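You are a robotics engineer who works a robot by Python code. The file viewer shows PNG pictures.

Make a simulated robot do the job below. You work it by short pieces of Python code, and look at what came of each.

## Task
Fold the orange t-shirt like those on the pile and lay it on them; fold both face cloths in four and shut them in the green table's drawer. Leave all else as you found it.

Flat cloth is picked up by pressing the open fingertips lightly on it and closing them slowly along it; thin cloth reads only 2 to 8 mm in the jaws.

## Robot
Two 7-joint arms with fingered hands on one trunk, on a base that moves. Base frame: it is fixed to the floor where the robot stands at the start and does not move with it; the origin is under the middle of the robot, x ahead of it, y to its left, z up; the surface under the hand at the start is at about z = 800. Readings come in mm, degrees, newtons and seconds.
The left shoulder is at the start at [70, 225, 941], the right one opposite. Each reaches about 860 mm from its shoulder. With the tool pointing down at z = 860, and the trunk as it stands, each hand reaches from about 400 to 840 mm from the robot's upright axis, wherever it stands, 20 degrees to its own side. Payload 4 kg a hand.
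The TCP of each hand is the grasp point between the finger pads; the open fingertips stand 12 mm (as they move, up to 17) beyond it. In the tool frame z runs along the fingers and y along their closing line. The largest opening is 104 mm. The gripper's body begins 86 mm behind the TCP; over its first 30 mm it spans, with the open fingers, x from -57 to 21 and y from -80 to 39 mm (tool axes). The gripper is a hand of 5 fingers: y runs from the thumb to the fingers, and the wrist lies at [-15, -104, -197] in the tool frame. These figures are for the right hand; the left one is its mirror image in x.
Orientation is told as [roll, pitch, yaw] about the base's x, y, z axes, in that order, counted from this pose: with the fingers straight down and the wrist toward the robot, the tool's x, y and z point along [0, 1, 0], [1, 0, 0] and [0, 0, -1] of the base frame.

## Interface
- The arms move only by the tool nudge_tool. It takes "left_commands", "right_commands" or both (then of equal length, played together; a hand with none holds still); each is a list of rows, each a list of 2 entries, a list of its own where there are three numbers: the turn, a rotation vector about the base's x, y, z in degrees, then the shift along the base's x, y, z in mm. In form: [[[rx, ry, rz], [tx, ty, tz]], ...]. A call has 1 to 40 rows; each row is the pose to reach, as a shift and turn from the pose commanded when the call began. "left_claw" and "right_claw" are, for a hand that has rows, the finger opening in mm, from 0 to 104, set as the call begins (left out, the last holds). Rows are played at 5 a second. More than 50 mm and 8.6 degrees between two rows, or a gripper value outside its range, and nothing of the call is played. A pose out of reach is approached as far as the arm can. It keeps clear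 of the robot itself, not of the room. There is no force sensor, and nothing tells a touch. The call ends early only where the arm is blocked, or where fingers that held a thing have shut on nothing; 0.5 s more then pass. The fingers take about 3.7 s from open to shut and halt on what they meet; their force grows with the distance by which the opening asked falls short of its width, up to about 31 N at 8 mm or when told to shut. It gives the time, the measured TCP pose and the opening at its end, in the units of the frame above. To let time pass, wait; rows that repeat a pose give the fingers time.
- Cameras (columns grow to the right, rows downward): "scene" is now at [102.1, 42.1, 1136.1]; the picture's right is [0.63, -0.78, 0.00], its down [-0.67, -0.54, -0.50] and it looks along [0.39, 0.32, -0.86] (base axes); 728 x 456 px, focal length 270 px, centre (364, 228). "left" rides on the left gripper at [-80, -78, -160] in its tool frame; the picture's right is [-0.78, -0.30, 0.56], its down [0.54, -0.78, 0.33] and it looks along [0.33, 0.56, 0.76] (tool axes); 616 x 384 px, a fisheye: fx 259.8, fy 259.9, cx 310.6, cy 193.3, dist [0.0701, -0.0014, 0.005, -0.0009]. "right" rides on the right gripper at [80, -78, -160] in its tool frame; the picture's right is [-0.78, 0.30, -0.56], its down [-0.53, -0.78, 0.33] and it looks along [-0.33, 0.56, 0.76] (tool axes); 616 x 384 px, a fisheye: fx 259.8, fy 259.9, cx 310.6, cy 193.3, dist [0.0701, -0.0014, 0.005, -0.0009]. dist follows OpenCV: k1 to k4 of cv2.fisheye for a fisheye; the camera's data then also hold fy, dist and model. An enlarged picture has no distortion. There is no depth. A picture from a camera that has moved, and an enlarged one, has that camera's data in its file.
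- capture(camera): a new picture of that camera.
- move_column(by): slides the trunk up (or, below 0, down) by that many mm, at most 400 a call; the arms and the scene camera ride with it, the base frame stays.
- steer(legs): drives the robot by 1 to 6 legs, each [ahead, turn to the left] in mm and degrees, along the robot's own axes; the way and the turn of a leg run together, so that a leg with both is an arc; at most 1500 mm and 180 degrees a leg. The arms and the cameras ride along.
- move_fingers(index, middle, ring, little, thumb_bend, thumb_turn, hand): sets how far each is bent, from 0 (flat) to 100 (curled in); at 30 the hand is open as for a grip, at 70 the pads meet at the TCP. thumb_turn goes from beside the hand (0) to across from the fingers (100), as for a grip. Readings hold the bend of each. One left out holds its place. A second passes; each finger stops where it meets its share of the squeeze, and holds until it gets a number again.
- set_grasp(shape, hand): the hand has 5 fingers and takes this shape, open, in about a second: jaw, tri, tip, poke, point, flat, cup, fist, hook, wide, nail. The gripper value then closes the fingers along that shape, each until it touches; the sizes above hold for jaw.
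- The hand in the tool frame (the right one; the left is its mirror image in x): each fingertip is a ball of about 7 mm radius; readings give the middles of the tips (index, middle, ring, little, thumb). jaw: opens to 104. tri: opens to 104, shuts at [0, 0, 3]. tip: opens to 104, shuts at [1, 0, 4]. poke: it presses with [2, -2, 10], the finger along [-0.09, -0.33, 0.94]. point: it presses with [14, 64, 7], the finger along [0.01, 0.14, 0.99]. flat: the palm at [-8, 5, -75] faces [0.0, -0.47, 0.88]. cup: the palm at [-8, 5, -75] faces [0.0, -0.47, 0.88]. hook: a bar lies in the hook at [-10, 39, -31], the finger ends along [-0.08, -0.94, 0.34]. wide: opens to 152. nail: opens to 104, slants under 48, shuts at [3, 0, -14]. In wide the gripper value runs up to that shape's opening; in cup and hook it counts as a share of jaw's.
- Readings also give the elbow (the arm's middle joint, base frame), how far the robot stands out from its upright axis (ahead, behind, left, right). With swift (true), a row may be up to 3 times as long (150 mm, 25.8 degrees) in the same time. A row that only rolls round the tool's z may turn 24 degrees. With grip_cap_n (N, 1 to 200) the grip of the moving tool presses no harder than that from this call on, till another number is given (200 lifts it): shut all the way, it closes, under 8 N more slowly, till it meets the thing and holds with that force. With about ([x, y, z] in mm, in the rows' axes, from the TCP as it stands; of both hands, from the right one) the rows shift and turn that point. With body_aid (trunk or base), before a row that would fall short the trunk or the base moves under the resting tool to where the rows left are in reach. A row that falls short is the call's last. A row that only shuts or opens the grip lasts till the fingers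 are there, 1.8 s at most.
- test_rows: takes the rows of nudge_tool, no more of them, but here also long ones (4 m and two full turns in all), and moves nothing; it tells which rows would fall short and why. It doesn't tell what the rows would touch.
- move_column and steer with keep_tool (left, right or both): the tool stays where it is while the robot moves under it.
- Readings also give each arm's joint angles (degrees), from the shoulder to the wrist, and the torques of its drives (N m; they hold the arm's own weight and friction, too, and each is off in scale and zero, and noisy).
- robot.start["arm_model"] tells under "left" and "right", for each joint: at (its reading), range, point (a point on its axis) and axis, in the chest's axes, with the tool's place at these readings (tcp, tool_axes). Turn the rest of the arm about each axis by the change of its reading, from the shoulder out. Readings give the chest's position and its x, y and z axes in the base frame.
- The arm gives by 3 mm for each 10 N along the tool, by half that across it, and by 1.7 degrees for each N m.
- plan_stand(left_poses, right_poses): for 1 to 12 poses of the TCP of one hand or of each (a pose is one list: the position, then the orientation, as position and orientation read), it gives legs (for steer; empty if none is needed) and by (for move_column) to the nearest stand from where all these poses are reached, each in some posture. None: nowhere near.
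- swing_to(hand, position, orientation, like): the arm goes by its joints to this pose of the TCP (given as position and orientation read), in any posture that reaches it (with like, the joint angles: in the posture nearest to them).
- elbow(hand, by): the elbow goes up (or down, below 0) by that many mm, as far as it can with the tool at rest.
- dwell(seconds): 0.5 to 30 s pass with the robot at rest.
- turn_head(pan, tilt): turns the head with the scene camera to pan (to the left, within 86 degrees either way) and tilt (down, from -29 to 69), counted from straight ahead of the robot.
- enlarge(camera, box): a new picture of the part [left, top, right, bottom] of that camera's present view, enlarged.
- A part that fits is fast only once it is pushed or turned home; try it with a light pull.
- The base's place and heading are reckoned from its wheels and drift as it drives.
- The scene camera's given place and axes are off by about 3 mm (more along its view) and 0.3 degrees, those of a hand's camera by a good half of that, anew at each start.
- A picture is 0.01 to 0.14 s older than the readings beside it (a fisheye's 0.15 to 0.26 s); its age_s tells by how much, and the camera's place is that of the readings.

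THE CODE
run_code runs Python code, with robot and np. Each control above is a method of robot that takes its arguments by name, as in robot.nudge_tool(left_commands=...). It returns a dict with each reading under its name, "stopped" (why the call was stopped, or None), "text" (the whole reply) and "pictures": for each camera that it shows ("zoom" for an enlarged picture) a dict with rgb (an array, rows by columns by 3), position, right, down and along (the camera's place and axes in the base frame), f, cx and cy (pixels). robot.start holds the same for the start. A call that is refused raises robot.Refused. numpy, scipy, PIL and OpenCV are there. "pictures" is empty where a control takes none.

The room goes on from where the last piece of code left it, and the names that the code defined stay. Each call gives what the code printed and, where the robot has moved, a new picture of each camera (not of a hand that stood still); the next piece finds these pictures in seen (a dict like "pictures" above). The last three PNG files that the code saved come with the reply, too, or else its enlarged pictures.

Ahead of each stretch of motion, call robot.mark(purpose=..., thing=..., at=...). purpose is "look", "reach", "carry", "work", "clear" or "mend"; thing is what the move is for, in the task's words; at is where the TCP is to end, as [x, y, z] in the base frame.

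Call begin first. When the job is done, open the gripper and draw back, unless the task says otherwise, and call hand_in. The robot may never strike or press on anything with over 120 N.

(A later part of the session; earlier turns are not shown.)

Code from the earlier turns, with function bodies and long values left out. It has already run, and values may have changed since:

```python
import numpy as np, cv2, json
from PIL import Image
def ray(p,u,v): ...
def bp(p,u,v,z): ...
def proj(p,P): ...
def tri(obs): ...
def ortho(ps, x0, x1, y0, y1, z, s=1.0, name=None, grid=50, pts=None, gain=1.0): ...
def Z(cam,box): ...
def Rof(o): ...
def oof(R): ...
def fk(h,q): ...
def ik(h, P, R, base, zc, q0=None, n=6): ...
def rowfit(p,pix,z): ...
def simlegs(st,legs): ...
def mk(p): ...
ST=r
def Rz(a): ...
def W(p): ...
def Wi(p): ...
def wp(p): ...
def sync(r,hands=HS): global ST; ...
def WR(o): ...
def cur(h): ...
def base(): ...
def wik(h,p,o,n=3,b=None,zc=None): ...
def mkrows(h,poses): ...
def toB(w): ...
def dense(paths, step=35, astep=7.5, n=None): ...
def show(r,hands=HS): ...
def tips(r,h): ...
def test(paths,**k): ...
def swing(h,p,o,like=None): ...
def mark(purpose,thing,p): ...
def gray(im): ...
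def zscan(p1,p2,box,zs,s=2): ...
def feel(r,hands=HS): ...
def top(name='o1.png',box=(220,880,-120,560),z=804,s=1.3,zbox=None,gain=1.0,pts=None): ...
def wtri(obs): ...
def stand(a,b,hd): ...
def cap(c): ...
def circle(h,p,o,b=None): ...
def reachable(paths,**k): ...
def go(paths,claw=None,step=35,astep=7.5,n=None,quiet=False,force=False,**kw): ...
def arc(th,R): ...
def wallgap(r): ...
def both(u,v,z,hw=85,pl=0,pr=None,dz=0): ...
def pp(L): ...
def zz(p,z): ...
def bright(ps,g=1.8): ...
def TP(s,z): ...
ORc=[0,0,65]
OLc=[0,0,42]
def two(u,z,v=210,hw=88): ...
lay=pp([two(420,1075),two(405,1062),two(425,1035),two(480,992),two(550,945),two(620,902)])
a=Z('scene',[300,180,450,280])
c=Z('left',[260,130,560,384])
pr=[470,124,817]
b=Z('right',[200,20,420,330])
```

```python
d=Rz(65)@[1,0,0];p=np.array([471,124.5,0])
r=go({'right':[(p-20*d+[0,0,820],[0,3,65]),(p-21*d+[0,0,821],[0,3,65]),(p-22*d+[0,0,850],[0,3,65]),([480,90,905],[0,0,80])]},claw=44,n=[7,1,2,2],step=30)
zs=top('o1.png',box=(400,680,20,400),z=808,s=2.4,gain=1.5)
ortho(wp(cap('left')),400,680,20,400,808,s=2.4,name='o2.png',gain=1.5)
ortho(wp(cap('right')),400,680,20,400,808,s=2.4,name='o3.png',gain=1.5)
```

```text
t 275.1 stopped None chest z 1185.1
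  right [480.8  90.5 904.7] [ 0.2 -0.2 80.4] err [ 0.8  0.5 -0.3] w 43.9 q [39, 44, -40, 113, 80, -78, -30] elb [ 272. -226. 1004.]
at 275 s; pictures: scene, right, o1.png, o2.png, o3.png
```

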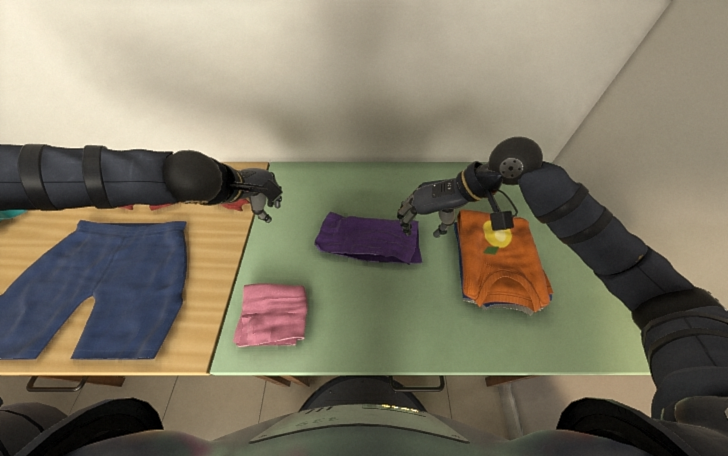

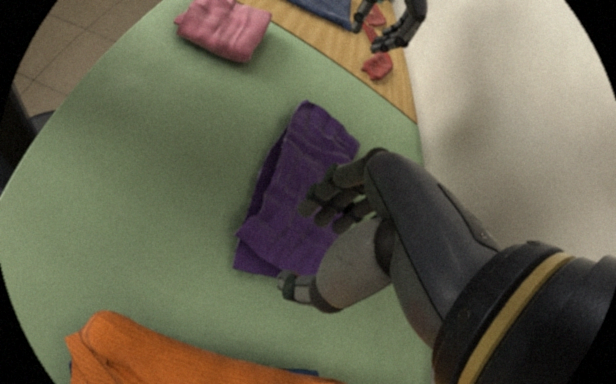

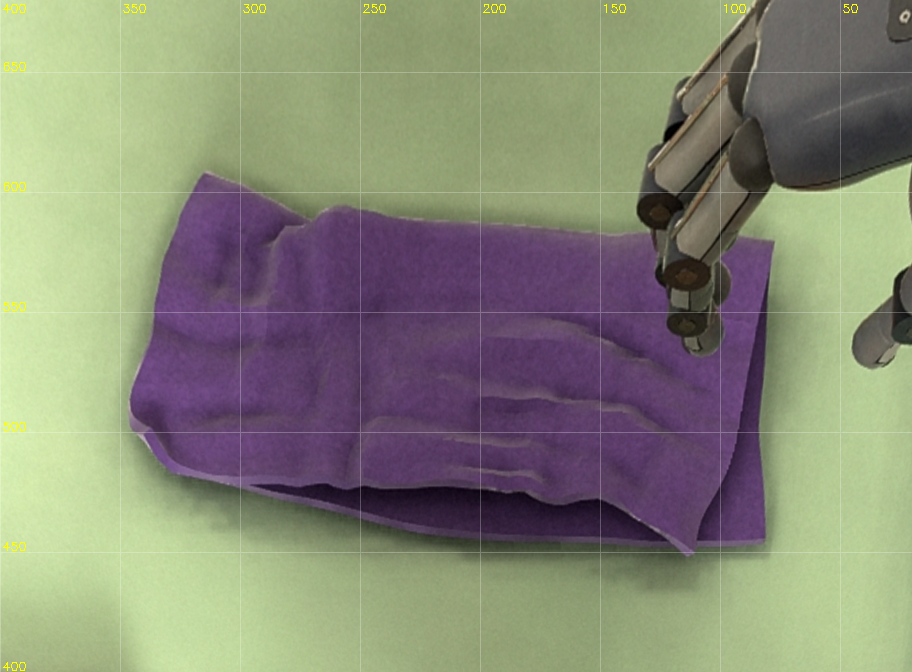

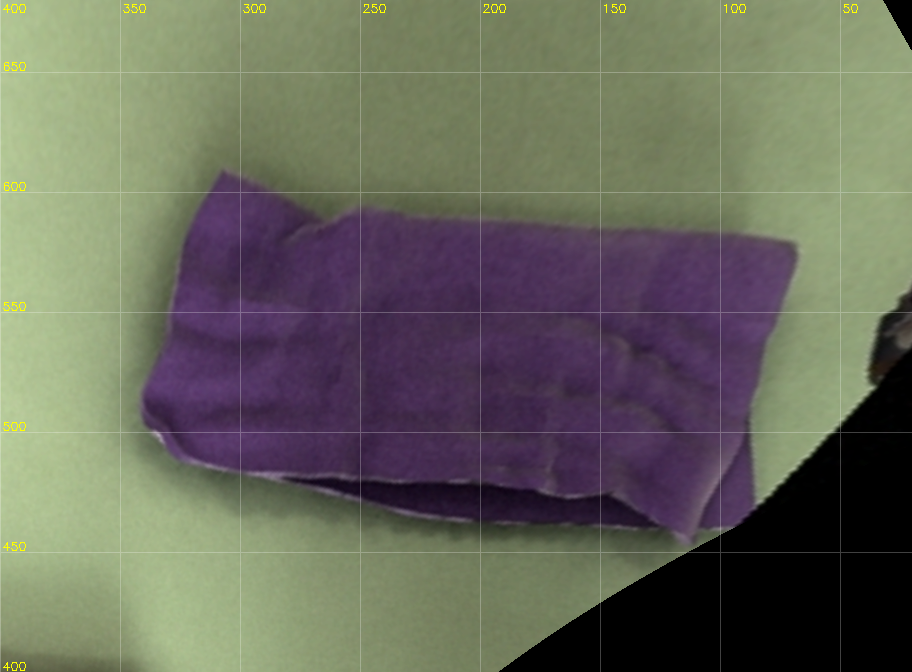

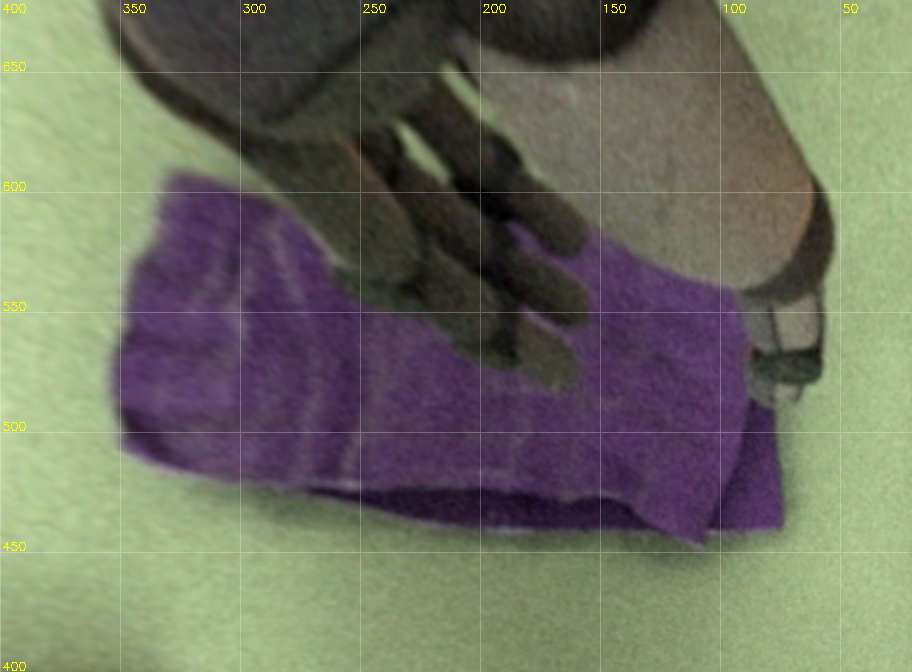

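```python
mark('work','purple face cloth',[482,100,817])
OL=[0,4,-12];OR=[0,0,88]
pth={'left':[([475,300,885],[0,2,-12]),([461,222,840],OL)],'right':[([485,115,880],OR),([488,126,840],OR)]}
r=go(pth,claw={'left':10,'right':6},step=25,n=[5,4]);print(tips(r,'left'),tips(r,'right'))
ortho(wp(cap('left')),420,600,60,330,808,s=3,name='o1.png',gain=1.5,pts=tips(r,'left'))
ortho(wp(cap('right')),420,600,60,330,808,s=3,name='o2.png',gain=1.5,pts=np.r_[tips(r,'left'),tips(r,'right')])
```

```text
t 278.2 stopped None chest z 1183.4
  left [460.5 222.8 840.1] [ -0.    4.  -11.9] err [-0.5  0.8  0.1] w 6.8 q [89, 20, -117, 118, 40, -70, 102] elb [ 411.  537. 1171.]
  right [488.6 126.6 839.9] [ 0.3 -0.1 88.1] err [ 0.6  0.6 -0.1] w 5.0 q [38, 36, -46, 104, 76, -75, -41] elb [ 283. -192.  976.]
[[470.5 214.9 835. ]
 [474.2 231.7 835.5]
 [477.4 247.7 838.6]
 [484.1 261.6 850.9]
 [448.3 225.1 837.7]] [[482.6 137.  836.2]
 [500.3 136.  835.8]
 [515.8 135.3 839.9]
 [531.7 138.2 851.4]
 [488.2 115.6 837.1]]
at 278 s; pictures: scene, right, left, o1.png, o2.png
```

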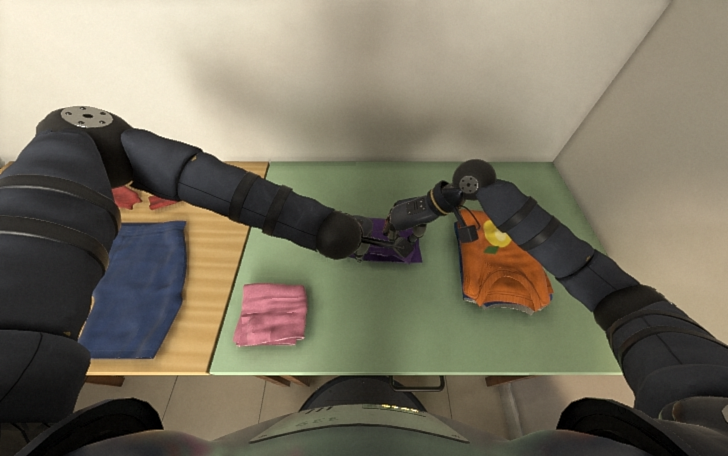

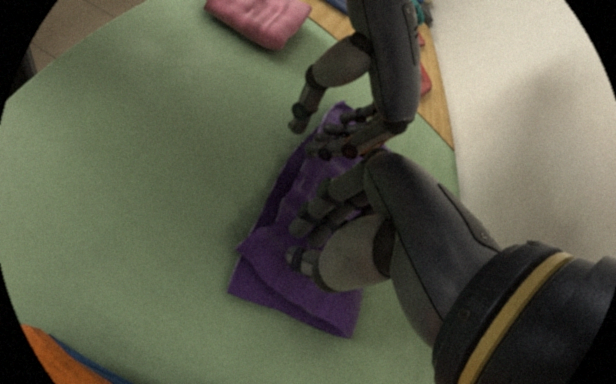

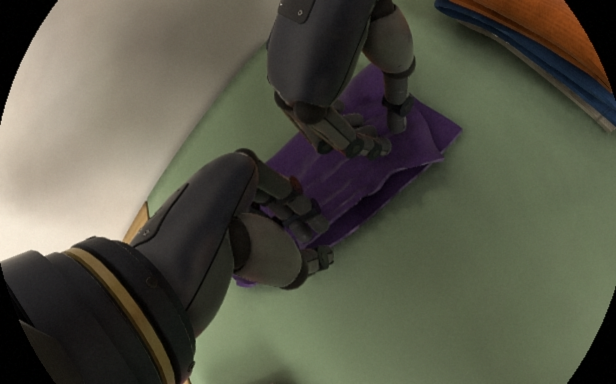

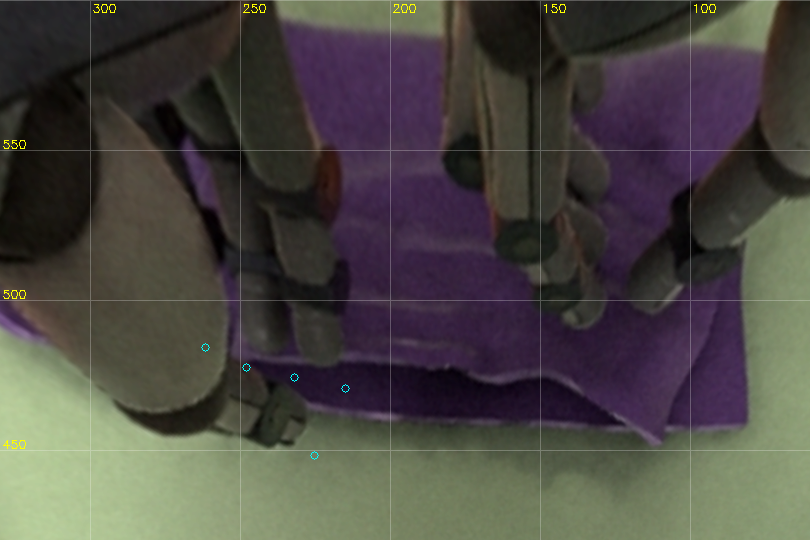

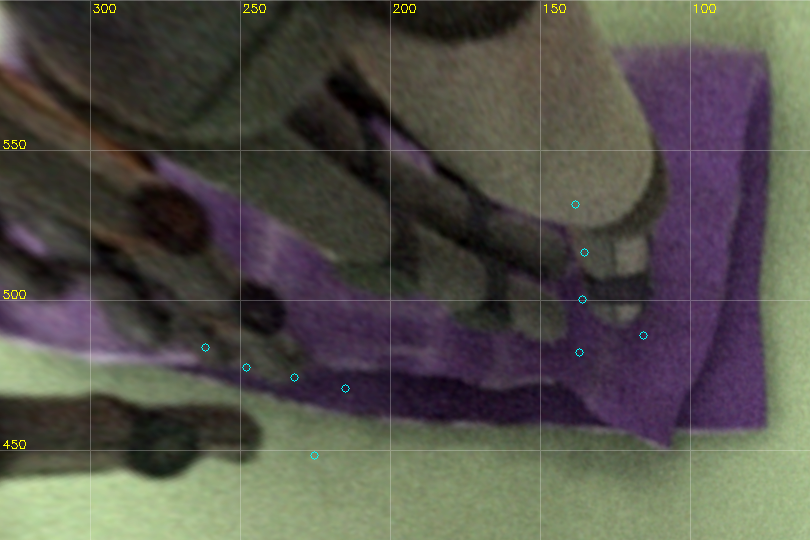

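```python
OL=[0,4,-8];pl=[458,220,813.5]
r=go({'left':[([458,220,824],OL),(pl,OL)],'right':[([488,126,828],OR),([488,126,817.5],OR)]},step=[10,4],quiet=True);feel(r)
r=go({'left':[(pl,OL)],'right':[([485,99,817.5],OR)]},step=5,quiet=True);feel(r)
mark('clear','purple face cloth',[500,150,880])
r=go({'left':[([456,222,850],OL),([440,400,900],[0,5,-30])],'right':[([485,99,850],OR),([500,130,895],OR)]},step=[15,35],claw={'right':44})
zs=top('o1.png',box=(400,680,20,400),z=808,s=2.4,gain=1.5)
ortho(wp(cap('left')),400,680,20,400,808,s=2.4,name='o2.png',gain=1.5)
ortho(wp(cap('right')),400,680,20,400,808,s=2.4,name='o3.png',gain=1.5)
```

```text
left cmd z 813.5 z 815.9 o [0.0, 3.8, 5.3] w 7.6 tq [13.15, -0.49, 5.99, 1.48, -0.49, 0.0, 0.27] tipz [811.2, 811.3, 814.4, 826.7, 813.4]
right cmd z 817.5 z 819.1 o [0.2, -0.1, 101.3] w 5.4 tq [11.01, 2.59, 4.45, 4.01, 0.37, 0.5, -0.15] tipz [815.3, 815.0, 819.1, 830.7, 816.3]
left cmd z 813.5 z 815.9 o [-0.1, 3.7, 5.1] w 8.6 tq [13.65, 0.5, 5.69, 1.09, -0.18, -0.29, 0.15] tipz [811.6, 811.3, 814.4, 826.7, 813.4]
right cmd z 817.5 z 818.8 o [0.2, -0.3, 101.3] w 7.2 tq [10.58, 5.0, 4.18, 2.91, 0.04, -0.13, -0.18] tipz [815.4, 814.9, 818.9, 830.4, 815.9]
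t 283.7 stopped None chest z 1184.3
  left [440.  401.5 900.7] [ -0.2   4.6 -30.2] err [0.  1.5 0.7] w 8.3 q [103, 62, -123, 134, 52, -48, 55] elb [ 257.  728. 1212.]
  right [500.5 131.1 896.1] [ 0.3 -0.1 88.1] err [0.5 1.1 1.1] w 44.6 q [44, 35, -45, 104, 80, -81, -37] elb [ 307. -186.  996.]
at 284 s; pictures: scene, right, left, o1.png, o2.png, o3.png
```

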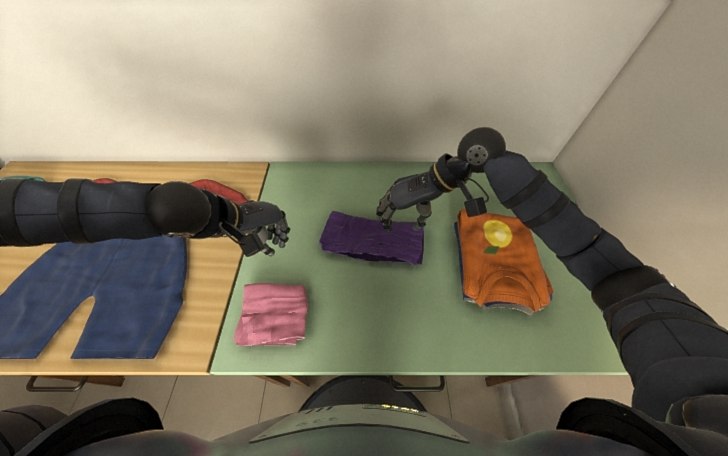

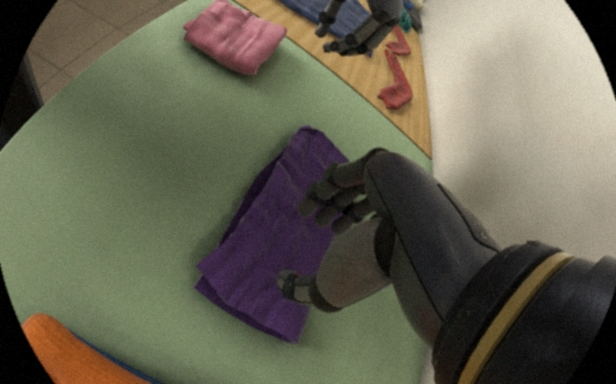

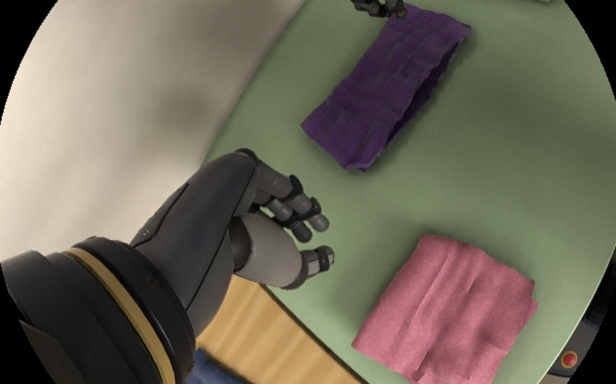

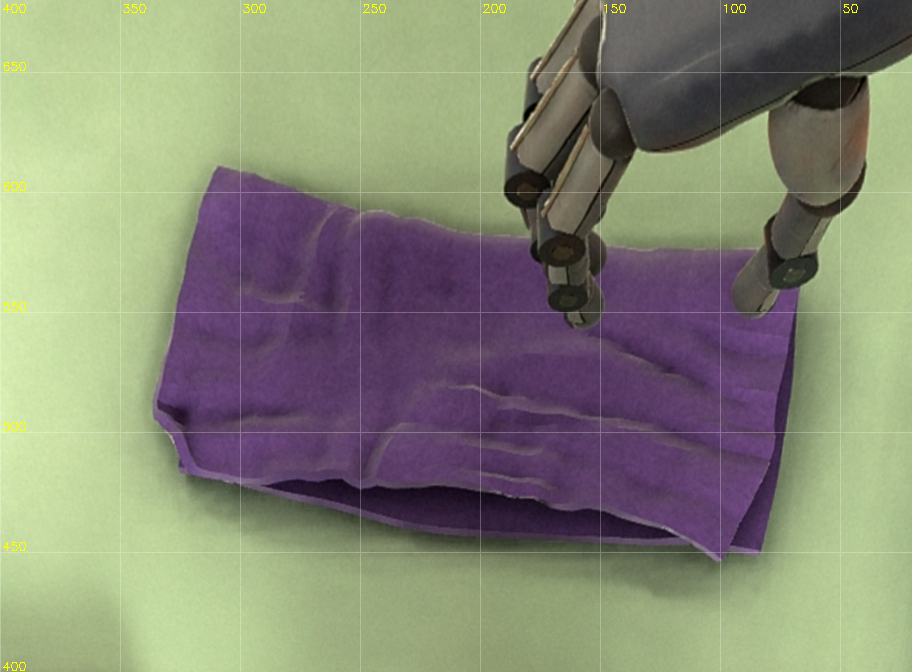

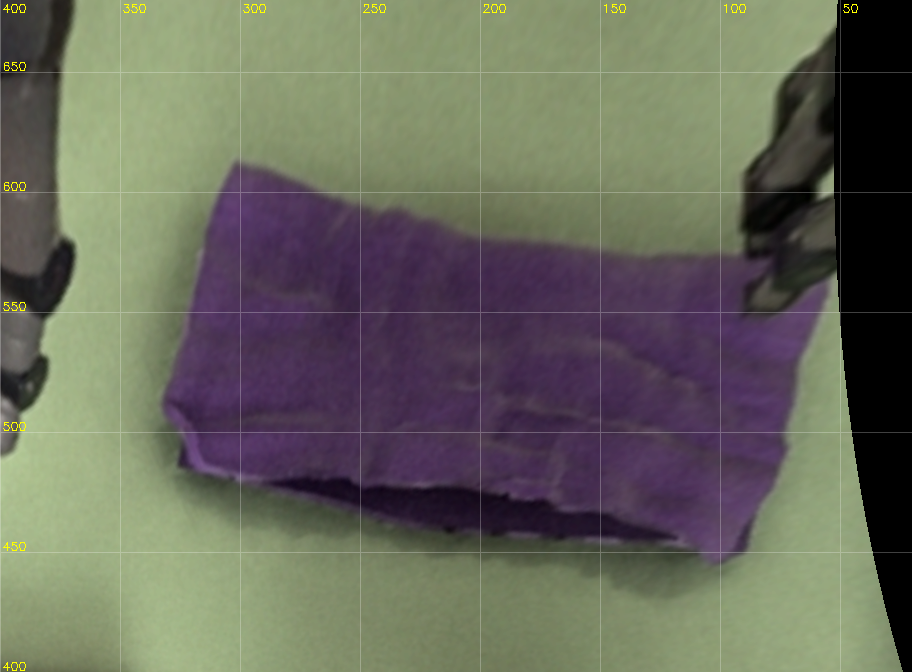

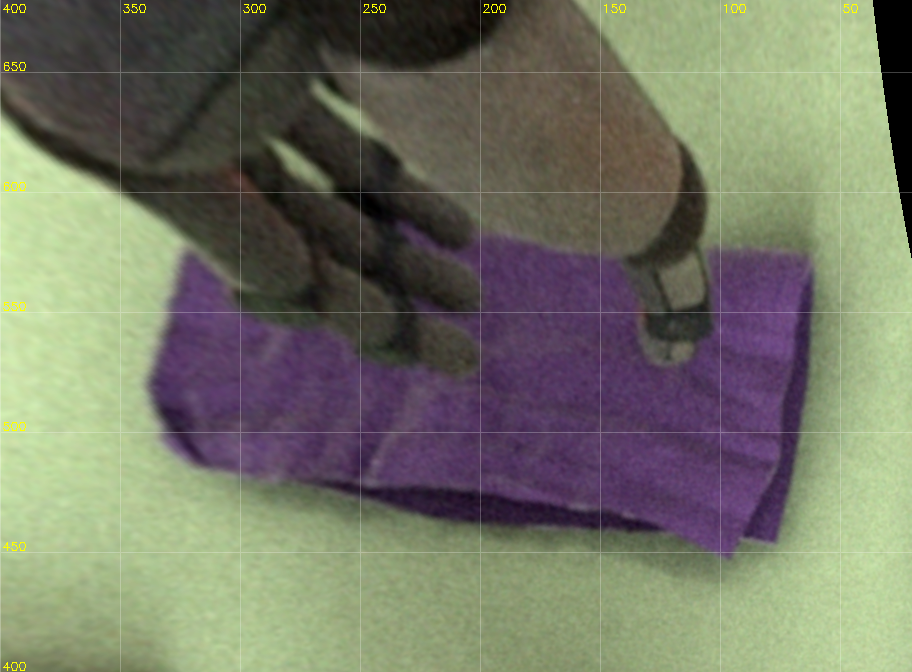

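```python
O=[0,0,82.5];p=np.array([511,194,815.5])
mark('reach','purple face cloth',p)
r=go({'right':[(p+[0,-4,45],O),(p+[0,0,14],O),(p,O)]},claw=46,step=[25,15,5]);feel(r,['right'])
b0=Z('right',[130,100,420,384])
mark('work','purple face cloth',p+[0,0,140])
r=go({'right':[(p,O)]},claw=0,n=9,quiet=True);feel(r,['right'])
r=go({'right':[(p+[0,0,35],O),(p+[0,0,145],O)]},step=[12,20])
a=Z('scene',[300,150,460,280]);b=Z('right',[180,130,420,384]);c=Z('left',[300,0,500,170]);bright([a,b,c],1.5)
```

```text
t 285.7 stopped None chest z 1184.4
  right [511.8 194.9 817.8] [ 0.1 -0.1 83. ] err [0.8 0.9 2.3] w 46.1 q [40, 26, -52, 96, 67, -71, -34] elb [ 309. -137.  962.]
right cmd z 815.5 z 817.8 o [0.1, -0.1, 96.2] w 46.1 tq [11.46, 1.41, 3.8, 3.57, 0.17, 0.51, -0.23] tipz [814.5, 813.6, 818.3, 831.2, 814.3]
right cmd z 815.5 z 819.5 o [0.0, -0.4, 95.9] w 0.0 tq [10.29, 1.56, 2.6, 2.98, -0.04, 0.06, -0.24] tipz [814.8, 812.9, 818.9, 831.8, 816.4]
t 291.8 stopped None chest z 1184.3
  right [511.6 194.6 961.1] [ 0.1 -0.2 82.7] err [0.6 0.6 0.6] w 0.0 q [53, 26, -46, 104, 75, -85, -21] elb [ 354. -136. 1014.]
at 292 s; pictures: scene, right, o1.png, o2.png, o3.png
```

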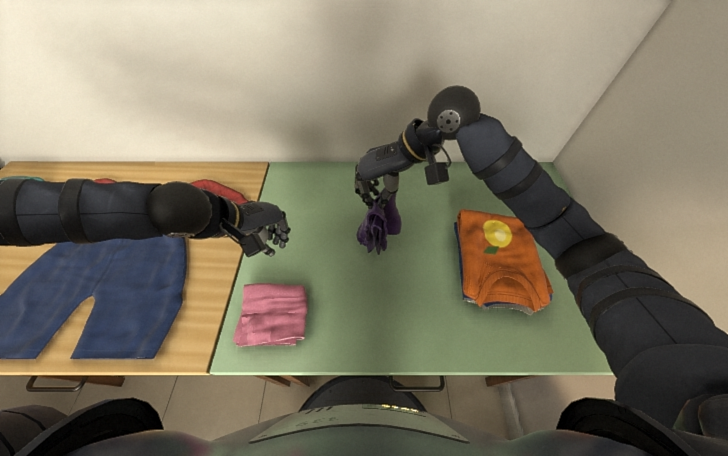

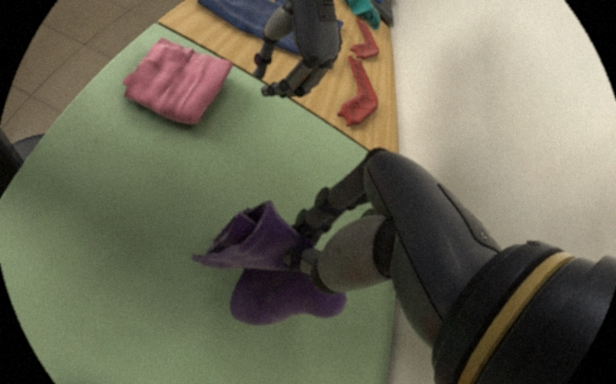

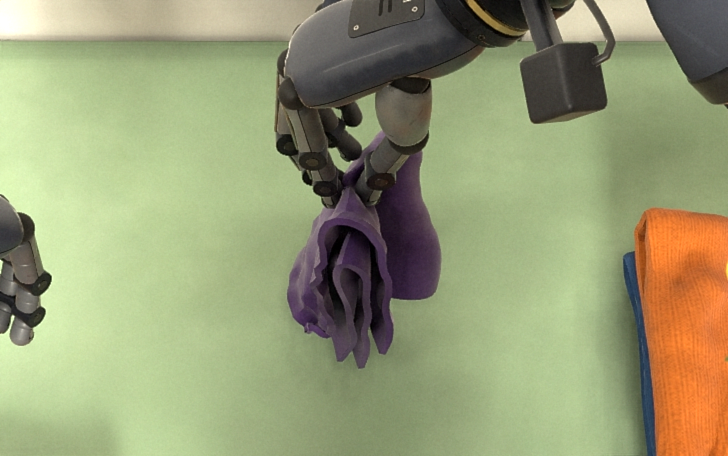

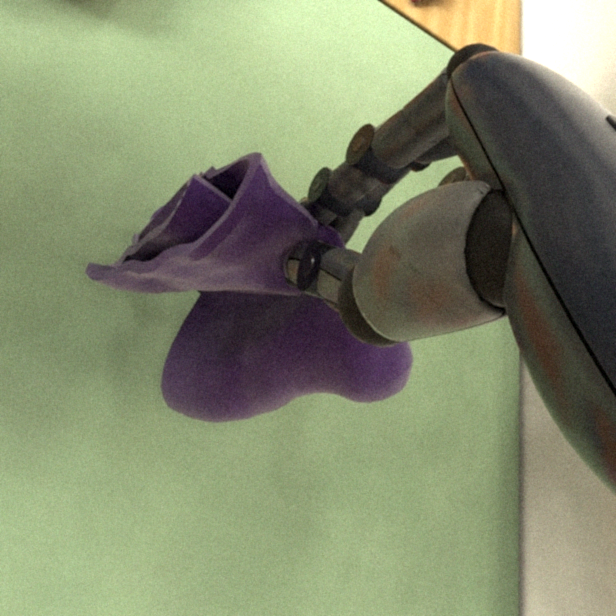

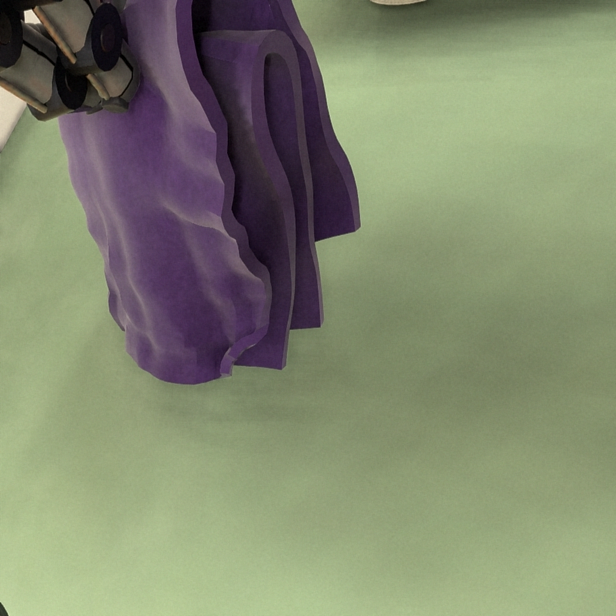

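```python
mark('reach',"green table's drawer",[-20,400,900])
r=robot.steer(legs=[[-460,0]]);sync(r);show(r);print(wallgap(r),Wi(r['chest position']),r['robot x, y, heading'])
zs=Z('scene',[300,190,520,300])
```

```text
t 295.5 stopped None chest z 1184.3
  left [-37.8 395.5 900.6] [ -0.1   4.7 -29.7] err [0. 0. 0.] w 8.3 q [103, 62, -123, 134, 52, -49, 55] elb [-221.  721. 1212.]
  right [ 35.6 190.3 961.1] [-0.  -0.2 83. ] err [0. 0. 0.] w 0.0 q [53, 26, -46, 104, 75, -85, -21] elb [-119. -141. 1014.]
239.0 [-448.85185635  207.16935356 1184.3       ] [-483.4, 99.7, 14.2]
at 296 s; pictures: scene, right, left, 446_zoom.png
```

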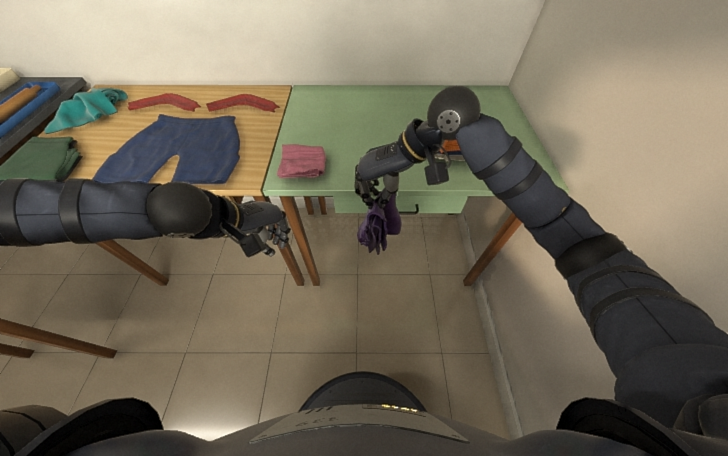

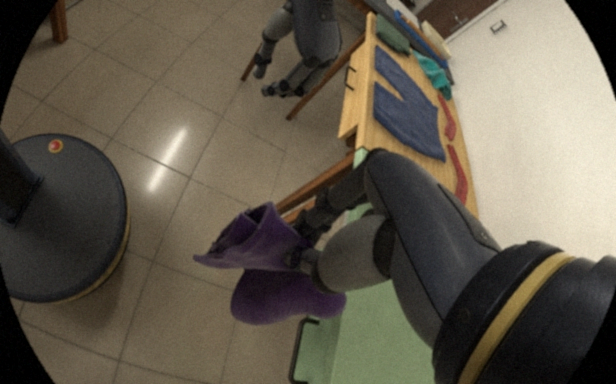

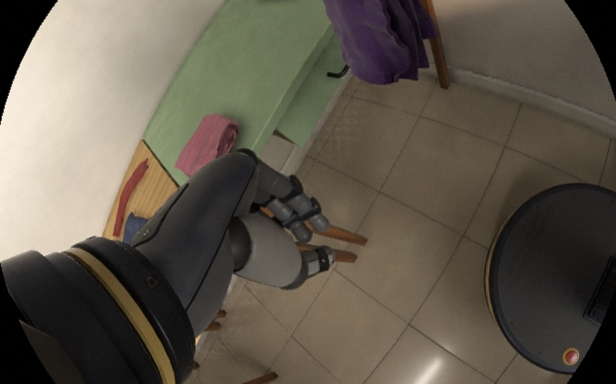

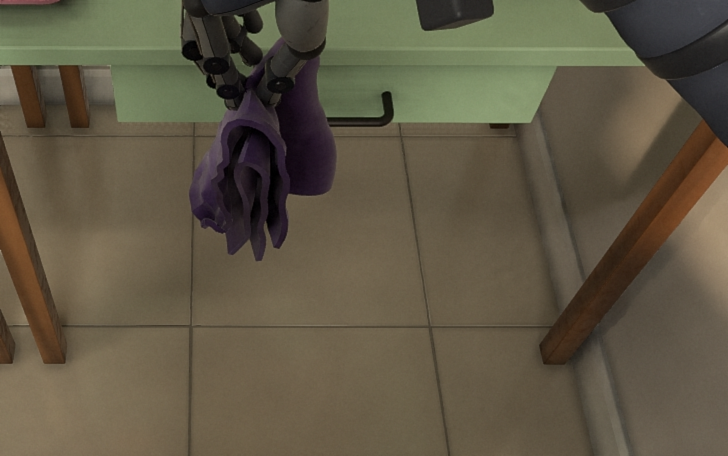

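```python
mark('carry','purple face cloth',[90,10,1020])
pth={'right':[([90,20,1020],[0,0,72])]}
print(circle('right',[90,20,1020],[0,0,72]))
r=go(pth,step=22);print(wallgap(r))
zs=Z('scene',[320,170,480,240]);pr_=cap('right');pl_=cap('left')
zl=Z('left',[250,0,420,170]);zr=Z('right',[100,60,420,384])
```

```text
(453, 226, 86)
t 298.2 stopped None chest z 1184.3
  right [  90.9   20.  1019.6] [-0.  -0.2 72.2] err [ 0.9 -0.  -0.4] w 0.0 q [56, 42, -33, 97, 86, -91, -30] elb [-153. -227. 1057.]
153.0
at 299 s; pictures: scene, right, 450_zoom.png, 453_zoom.png, 454_zoom.png
```

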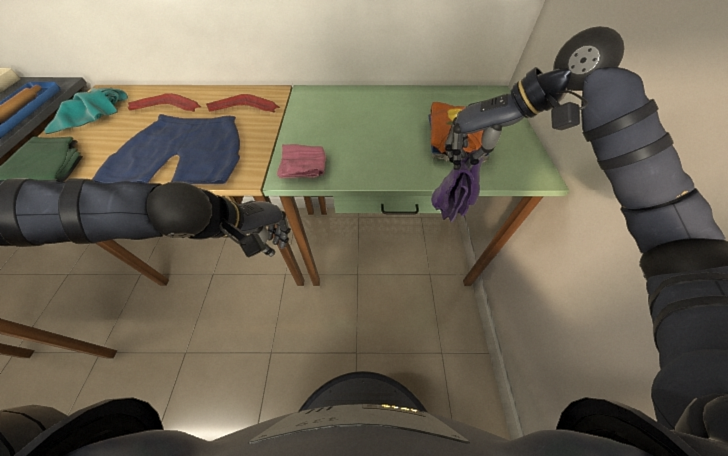

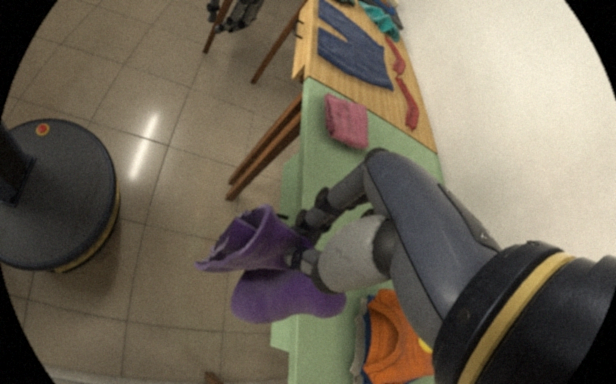

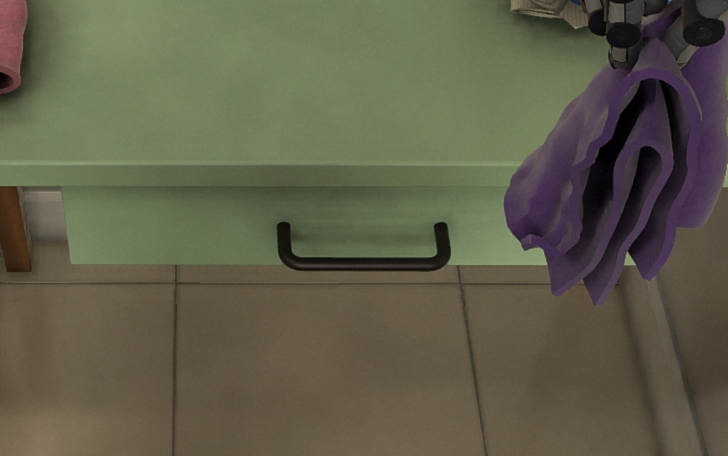

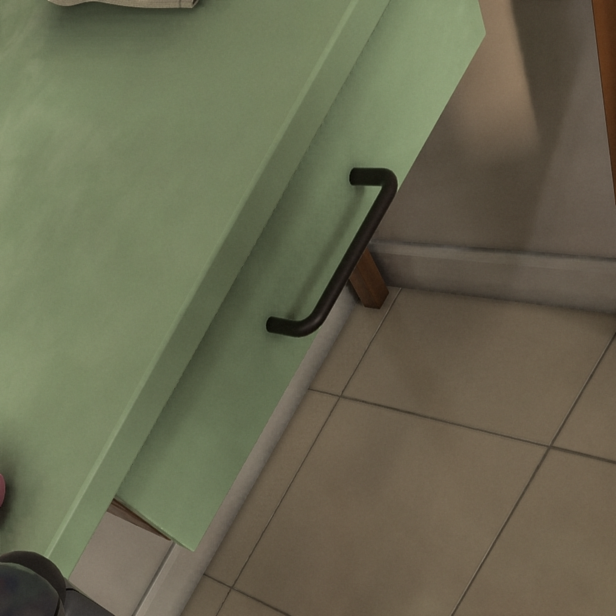

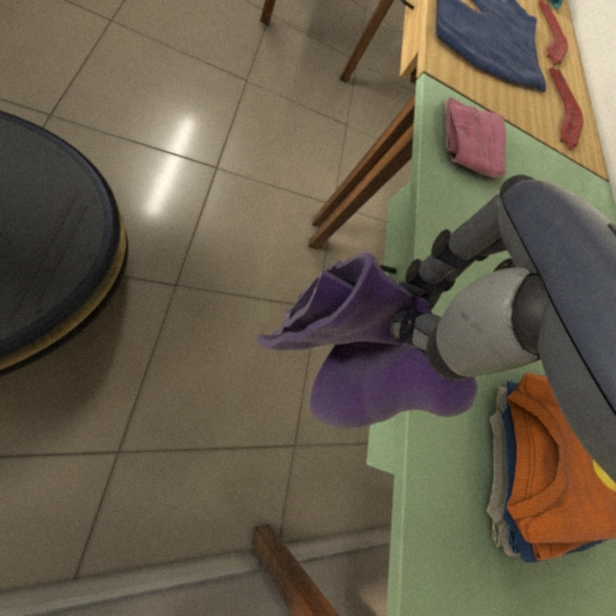

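```python
print('post L',wtri([(zs,284,227),(zl,270,324)]),wtri([(zs,284,227),(zl,270,324),(zr,395,271)]))
print('post R',wtri([(zs,440,227),(zl,353,176)]))
print('bar mid',wtri([(zs,364,264),(zl,352,256)]))
print('front low L',wtri([(zs,71,264),(zl,193,550),(zr,388,200)]))
print('front low R',wtri([(zl,484,35),(zr,367,464)]))
print('table edge',Wi(bp(zs,np.array([20,500]),np.array([161,161]),801)),Wi(bp(zl,np.array([352,60]),np.array([0,530]),801)))
def bpu(p,u,v,U):
    q=wp(p);d=ray(q,u,v);return (q['position']+d*(U-q['position'][0])/d[0]).round(1)
print('top underside',bpu(zs,200,186,220),'bar dia px',bpu(zs,364,257,200),bpu(zs,364,271,200))
```

```text
post L ([225.1, 163.4, 728.1], [0.5, 0.5]) ([235.0, 159.1, 716.9], [3.4, 2.3, 2.2])
post R ([229.3, 54.6, 725.8], [0.4, 0.4])
bar mid ([194.8, 109.3, 726.1], [0.1, 0.1])
front low L ([232.5, 311.4, 672.9], [5.2, 3.8, 3.8])
front low R ([242.3, -106.8, 671.4], [1.5, 1.5])
table edge [[214.94117196 337.10154744 801.        ]
 [221.55753179  28.70982209 801.        ]] [[220.41576258  14.54933376 801.        ]
 [212.86381606 347.73035901 801.        ]]
top underside [220.  221.5 774.2] bar dia px [200.  109.1 727. ] [200.  107.4 711.5]
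at 299 s; pictures: none, as the robot has not moved
```

```python
OH=[0,-62,0]
print(wik('left',[208,96,715],OH,zc=1020),wik('left',[-10,96,715],OH,zc=1020),wik('right',[90,20,1020],[0,0,72],zc=1020))
mark('reach',"green table's drawer",[208,96,715])
r=robot.move_column(by=-165,keep_tool='right');sync(r);show(r);print(wallgap(r))
r=go({'left':[([40,250,755],[0,-30,-15]),([140,98,750],OH)]},claw=30,step=35,astep=8)
zl=Z('left',[230,100,470,340]);zs=Z('scene',[330,130,490,230])
```

```text
([33, -10, -61, 59, -79, -57, 101], 0.1, [-196.0, 360.0, 757.0]) ([9, -1, -73, 93, -89, -72, 85], 0.0, [-326.0, 407.0, 695.0]) ([102, 49, -72, 87, 115, -84, -27], 0.0, [-147.0, -251.0, 1074.0])
t 301.9 stopped None chest z 1019.4
  left [-37.1 395.4 736.3] [ -0.1   4.8 -29.7] err [0. 0. 0.] w 8.3 q [103, 62, -122, 134, 52, -49, 55] elb [-221.  721. 1047.]
  right [  90.5   20.3 1020.2] [-0.  -0.2 72.2] err [0. 0. 0.] w 0.0 q [80, 37, -33, 87, 93, -106, -22] elb [-101. -199.  986.]
181.0
t 304.7 stopped None chest z 1019.0
  left [139.2  97.5 749.4] [  0.  -61.9   0.2] err [-0.8 -0.5 -0.6] w 27.4 q [64, -4, -110, 80, -32, -95, 110] elb [-91. 400. 867.]
at 305 s; pictures: scene, left, 459_zoom.png, 460_zoom.png
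```

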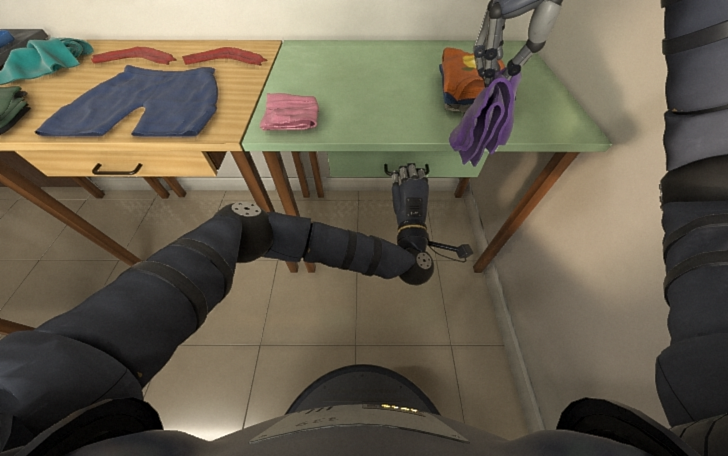

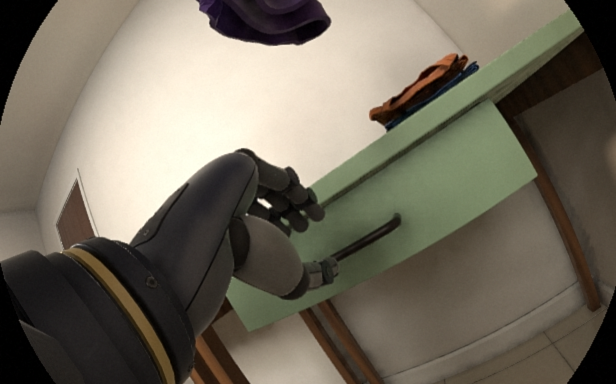

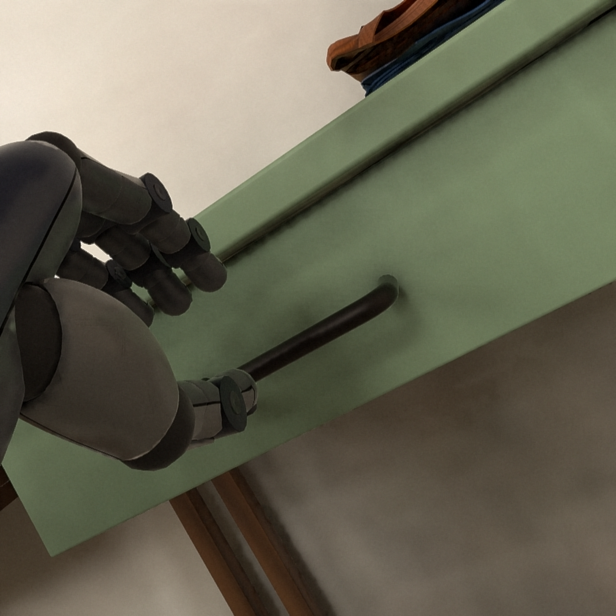

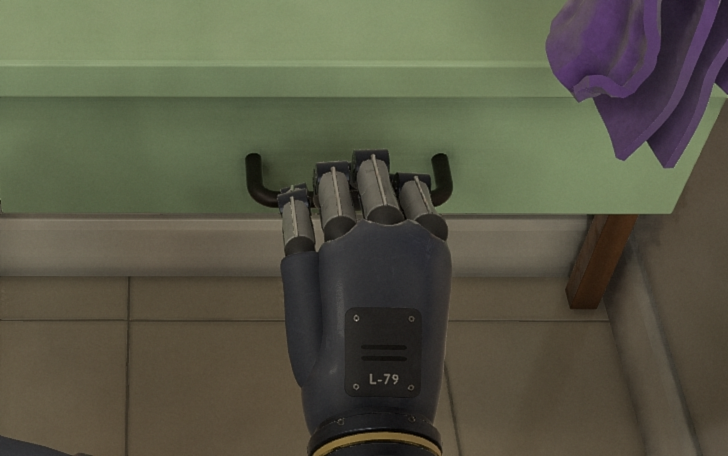

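```python
import inspect
print(cur('left'), cur('right'))
ps=cap('scene'); pl=cap('left'); pr=cap('right')
bright([ps,pl,pr],1.2)
```

```text
(array([140.,  98., 750.]), array([ 4.57024667e-16, -6.20000000e+01, -2.04290357e-15])) (array([  90.51921354,   20.26529002, 1020.2       ]), array([-6.36110936e-15, -2.00000000e-01,  7.22000000e+01]))
at 306 s; pictures: o1.png, o2.png, o3.png
```

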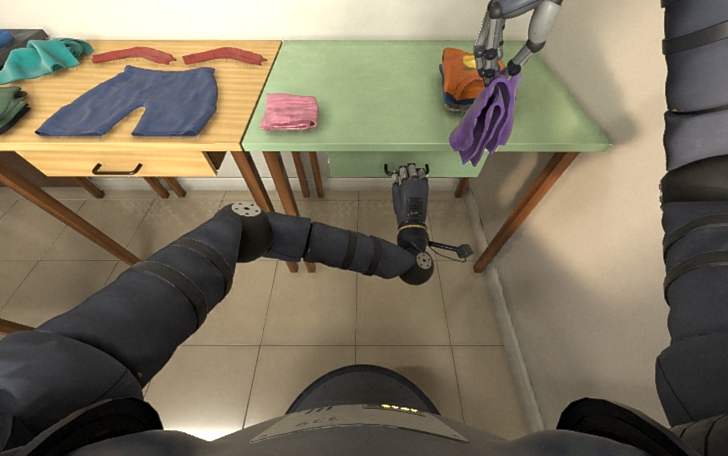

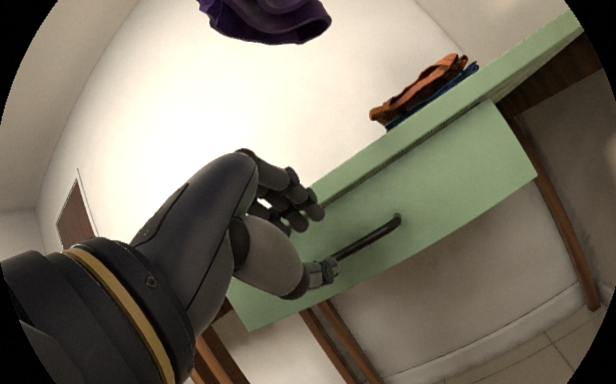

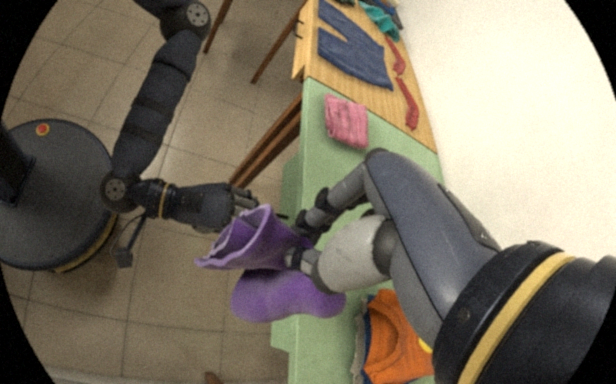

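```python
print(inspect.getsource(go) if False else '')
zl=Z('left',[290,170,440,300]); zs=Z('scene',[360,135,450,200])
from PIL import Image
Image.fromarray(zl['rgb']).save('o1.png'); Image.fromarray(zs['rgb']).save('o2.png')
print(zl['rgb'].shape, zs['rgb'].shape)
print(zl['position'], zs['position'])
print(ST.keys() if isinstance(ST,dict) else type(ST))
```

```text
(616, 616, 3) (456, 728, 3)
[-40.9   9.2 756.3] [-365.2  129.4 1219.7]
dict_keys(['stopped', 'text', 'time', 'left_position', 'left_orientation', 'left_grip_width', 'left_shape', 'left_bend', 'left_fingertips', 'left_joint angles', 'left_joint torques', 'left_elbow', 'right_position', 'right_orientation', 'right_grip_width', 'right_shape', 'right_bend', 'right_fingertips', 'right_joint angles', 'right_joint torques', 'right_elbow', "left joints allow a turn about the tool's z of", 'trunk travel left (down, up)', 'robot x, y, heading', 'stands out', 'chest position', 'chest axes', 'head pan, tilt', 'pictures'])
at 306 s; pictures: o1.png, o2.png
```

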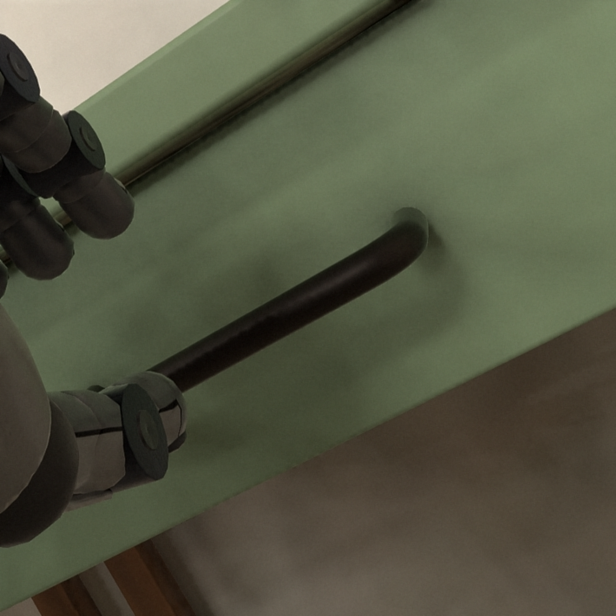

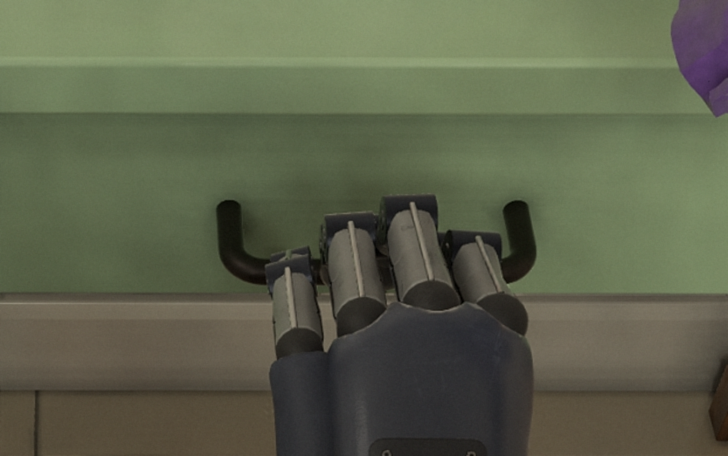

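```python
print(wtri([(zl,409,221),(zs,516,209)]))
wl=wp(zl); ws=wp(zs)
for U in (193,199,205):
    print(U, bpu(wl,290,313,U), bpu(wl,200,362,U), bpu(wl,370,268,U), bpu(ws,262,272,U), bpu(ws,505,269,U))
for U in (228,233,238):
    print(U, bpu(wl,409,221,U), bpu(ws,516,209,U), bpu(ws,229,209,U))
print(tips(ST,'left'))
print(ST['left_grip_width'])
```

```text
([234.6, 50.5, 722.3], [2.4, 2.4])
193 [193.   32.7 725.1] [193.   56.3 726.1] [193.   12.1 724.6] [193.  114.2 755.5] [193.   22.1 738.7]
199 [199.   32.9 724.3] [199.   57.1 725.3] [199.   11.7 723.7] [199.  112.1 749.5] [199.   18.8 732.5]
205 [205.   33.1 723.5] [205.   57.9 724.5] [205.   11.3 722.9] [205.  110.  743.5] [205.   15.5 726.2]
228 [228.   -5.1 724.8] [228.    4.4 733.1] [228.  116.8 754. ]
233 [233.   -5.7 724.2] [233.    1.6 728.2] [233.  115.2 749.3]
238 [238.   -6.3 723.6] [238.   -1.1 723.3] [238.  113.6 744.6]
[[153.   90.9 767.6]
 [153.3 107.7 766.8]
 [149.8 125.3 767.2]
 [139.1 140.3 776.4]
 [131.   98.2 727.5]]
27.4
at 306 s; pictures: none, as the robot has not moved
```

```python
for U in (193,199,205):
    print(U, bpu(zl,290,313,U), bpu(zl,200,362,U), bpu(zl,370,268,U), bpu(zs,262,272,U), bpu(zs,505,269,U))
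for U in (228,233,238):
    print(U, bpu(zl,409,221,U), bpu(zs,516,209,U), bpu(zs,229,209,U))
```

```text
193 [193.   79.2 723.3] [193.  105.7 723.5] [193.   57.1 723.5] [193.  151.8 725.8] [193.   62.7 729.1]
199 [199.   80.8 722.5] [199.  108.  722.7] [199.   58.2 722.6] [199.  151.2 720.1] [199.   61.  723.4]
205 [205.   82.4 721.6] [205.  110.2 721.8] [205.   59.2 721.7] [205.  150.5 714.4] [205.   59.3 717.8]
228 [228.   47.6 724.2] [228.   54.4 726.8] [228.  163.1 724.8]
233 [233.   48.1 723.6] [233.   53.  722.4] [233.  162.7 720.3]
238 [238.   48.7 723. ] [238.   51.6 717.9] [238.  162.3 715.8]
at 306 s; pictures: none, as the robot has not moved
```

```python
OH=[0,-62,0]
mark('reach','drawer handle',[209,95,717.5])
r=go({'left':[([175,95,735.3],OH),([209,95,717.5],OH)]},step=18)
print(tips(r,'left'))
zl=Z('left',[230,170,400,320]); zs=Z('scene',[360,135,450,200])
Image.fromarray(zl['rgb']).save('o1.png'); Image.fromarray(zs['rgb']).save('o2.png')
```

```text
t 307.3 stopped None chest z 1018.9
  left [209.3  94.7 715.9] [  0.1 -61.8  -0. ] err [ 0.3 -0.3 -1.6] w 27.4 q [52, -6, -94, 59, -48, -75, 110] elb [-125.  382.  819.]
[[223.1  88.1 734. ]
 [223.3 104.9 733.3]
 [219.9 122.5 733.7]
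 [209.2 137.5 742.9]
 [200.9  95.4 694. ]]
at 307 s; pictures: scene, left, o1.png, o2.png
```

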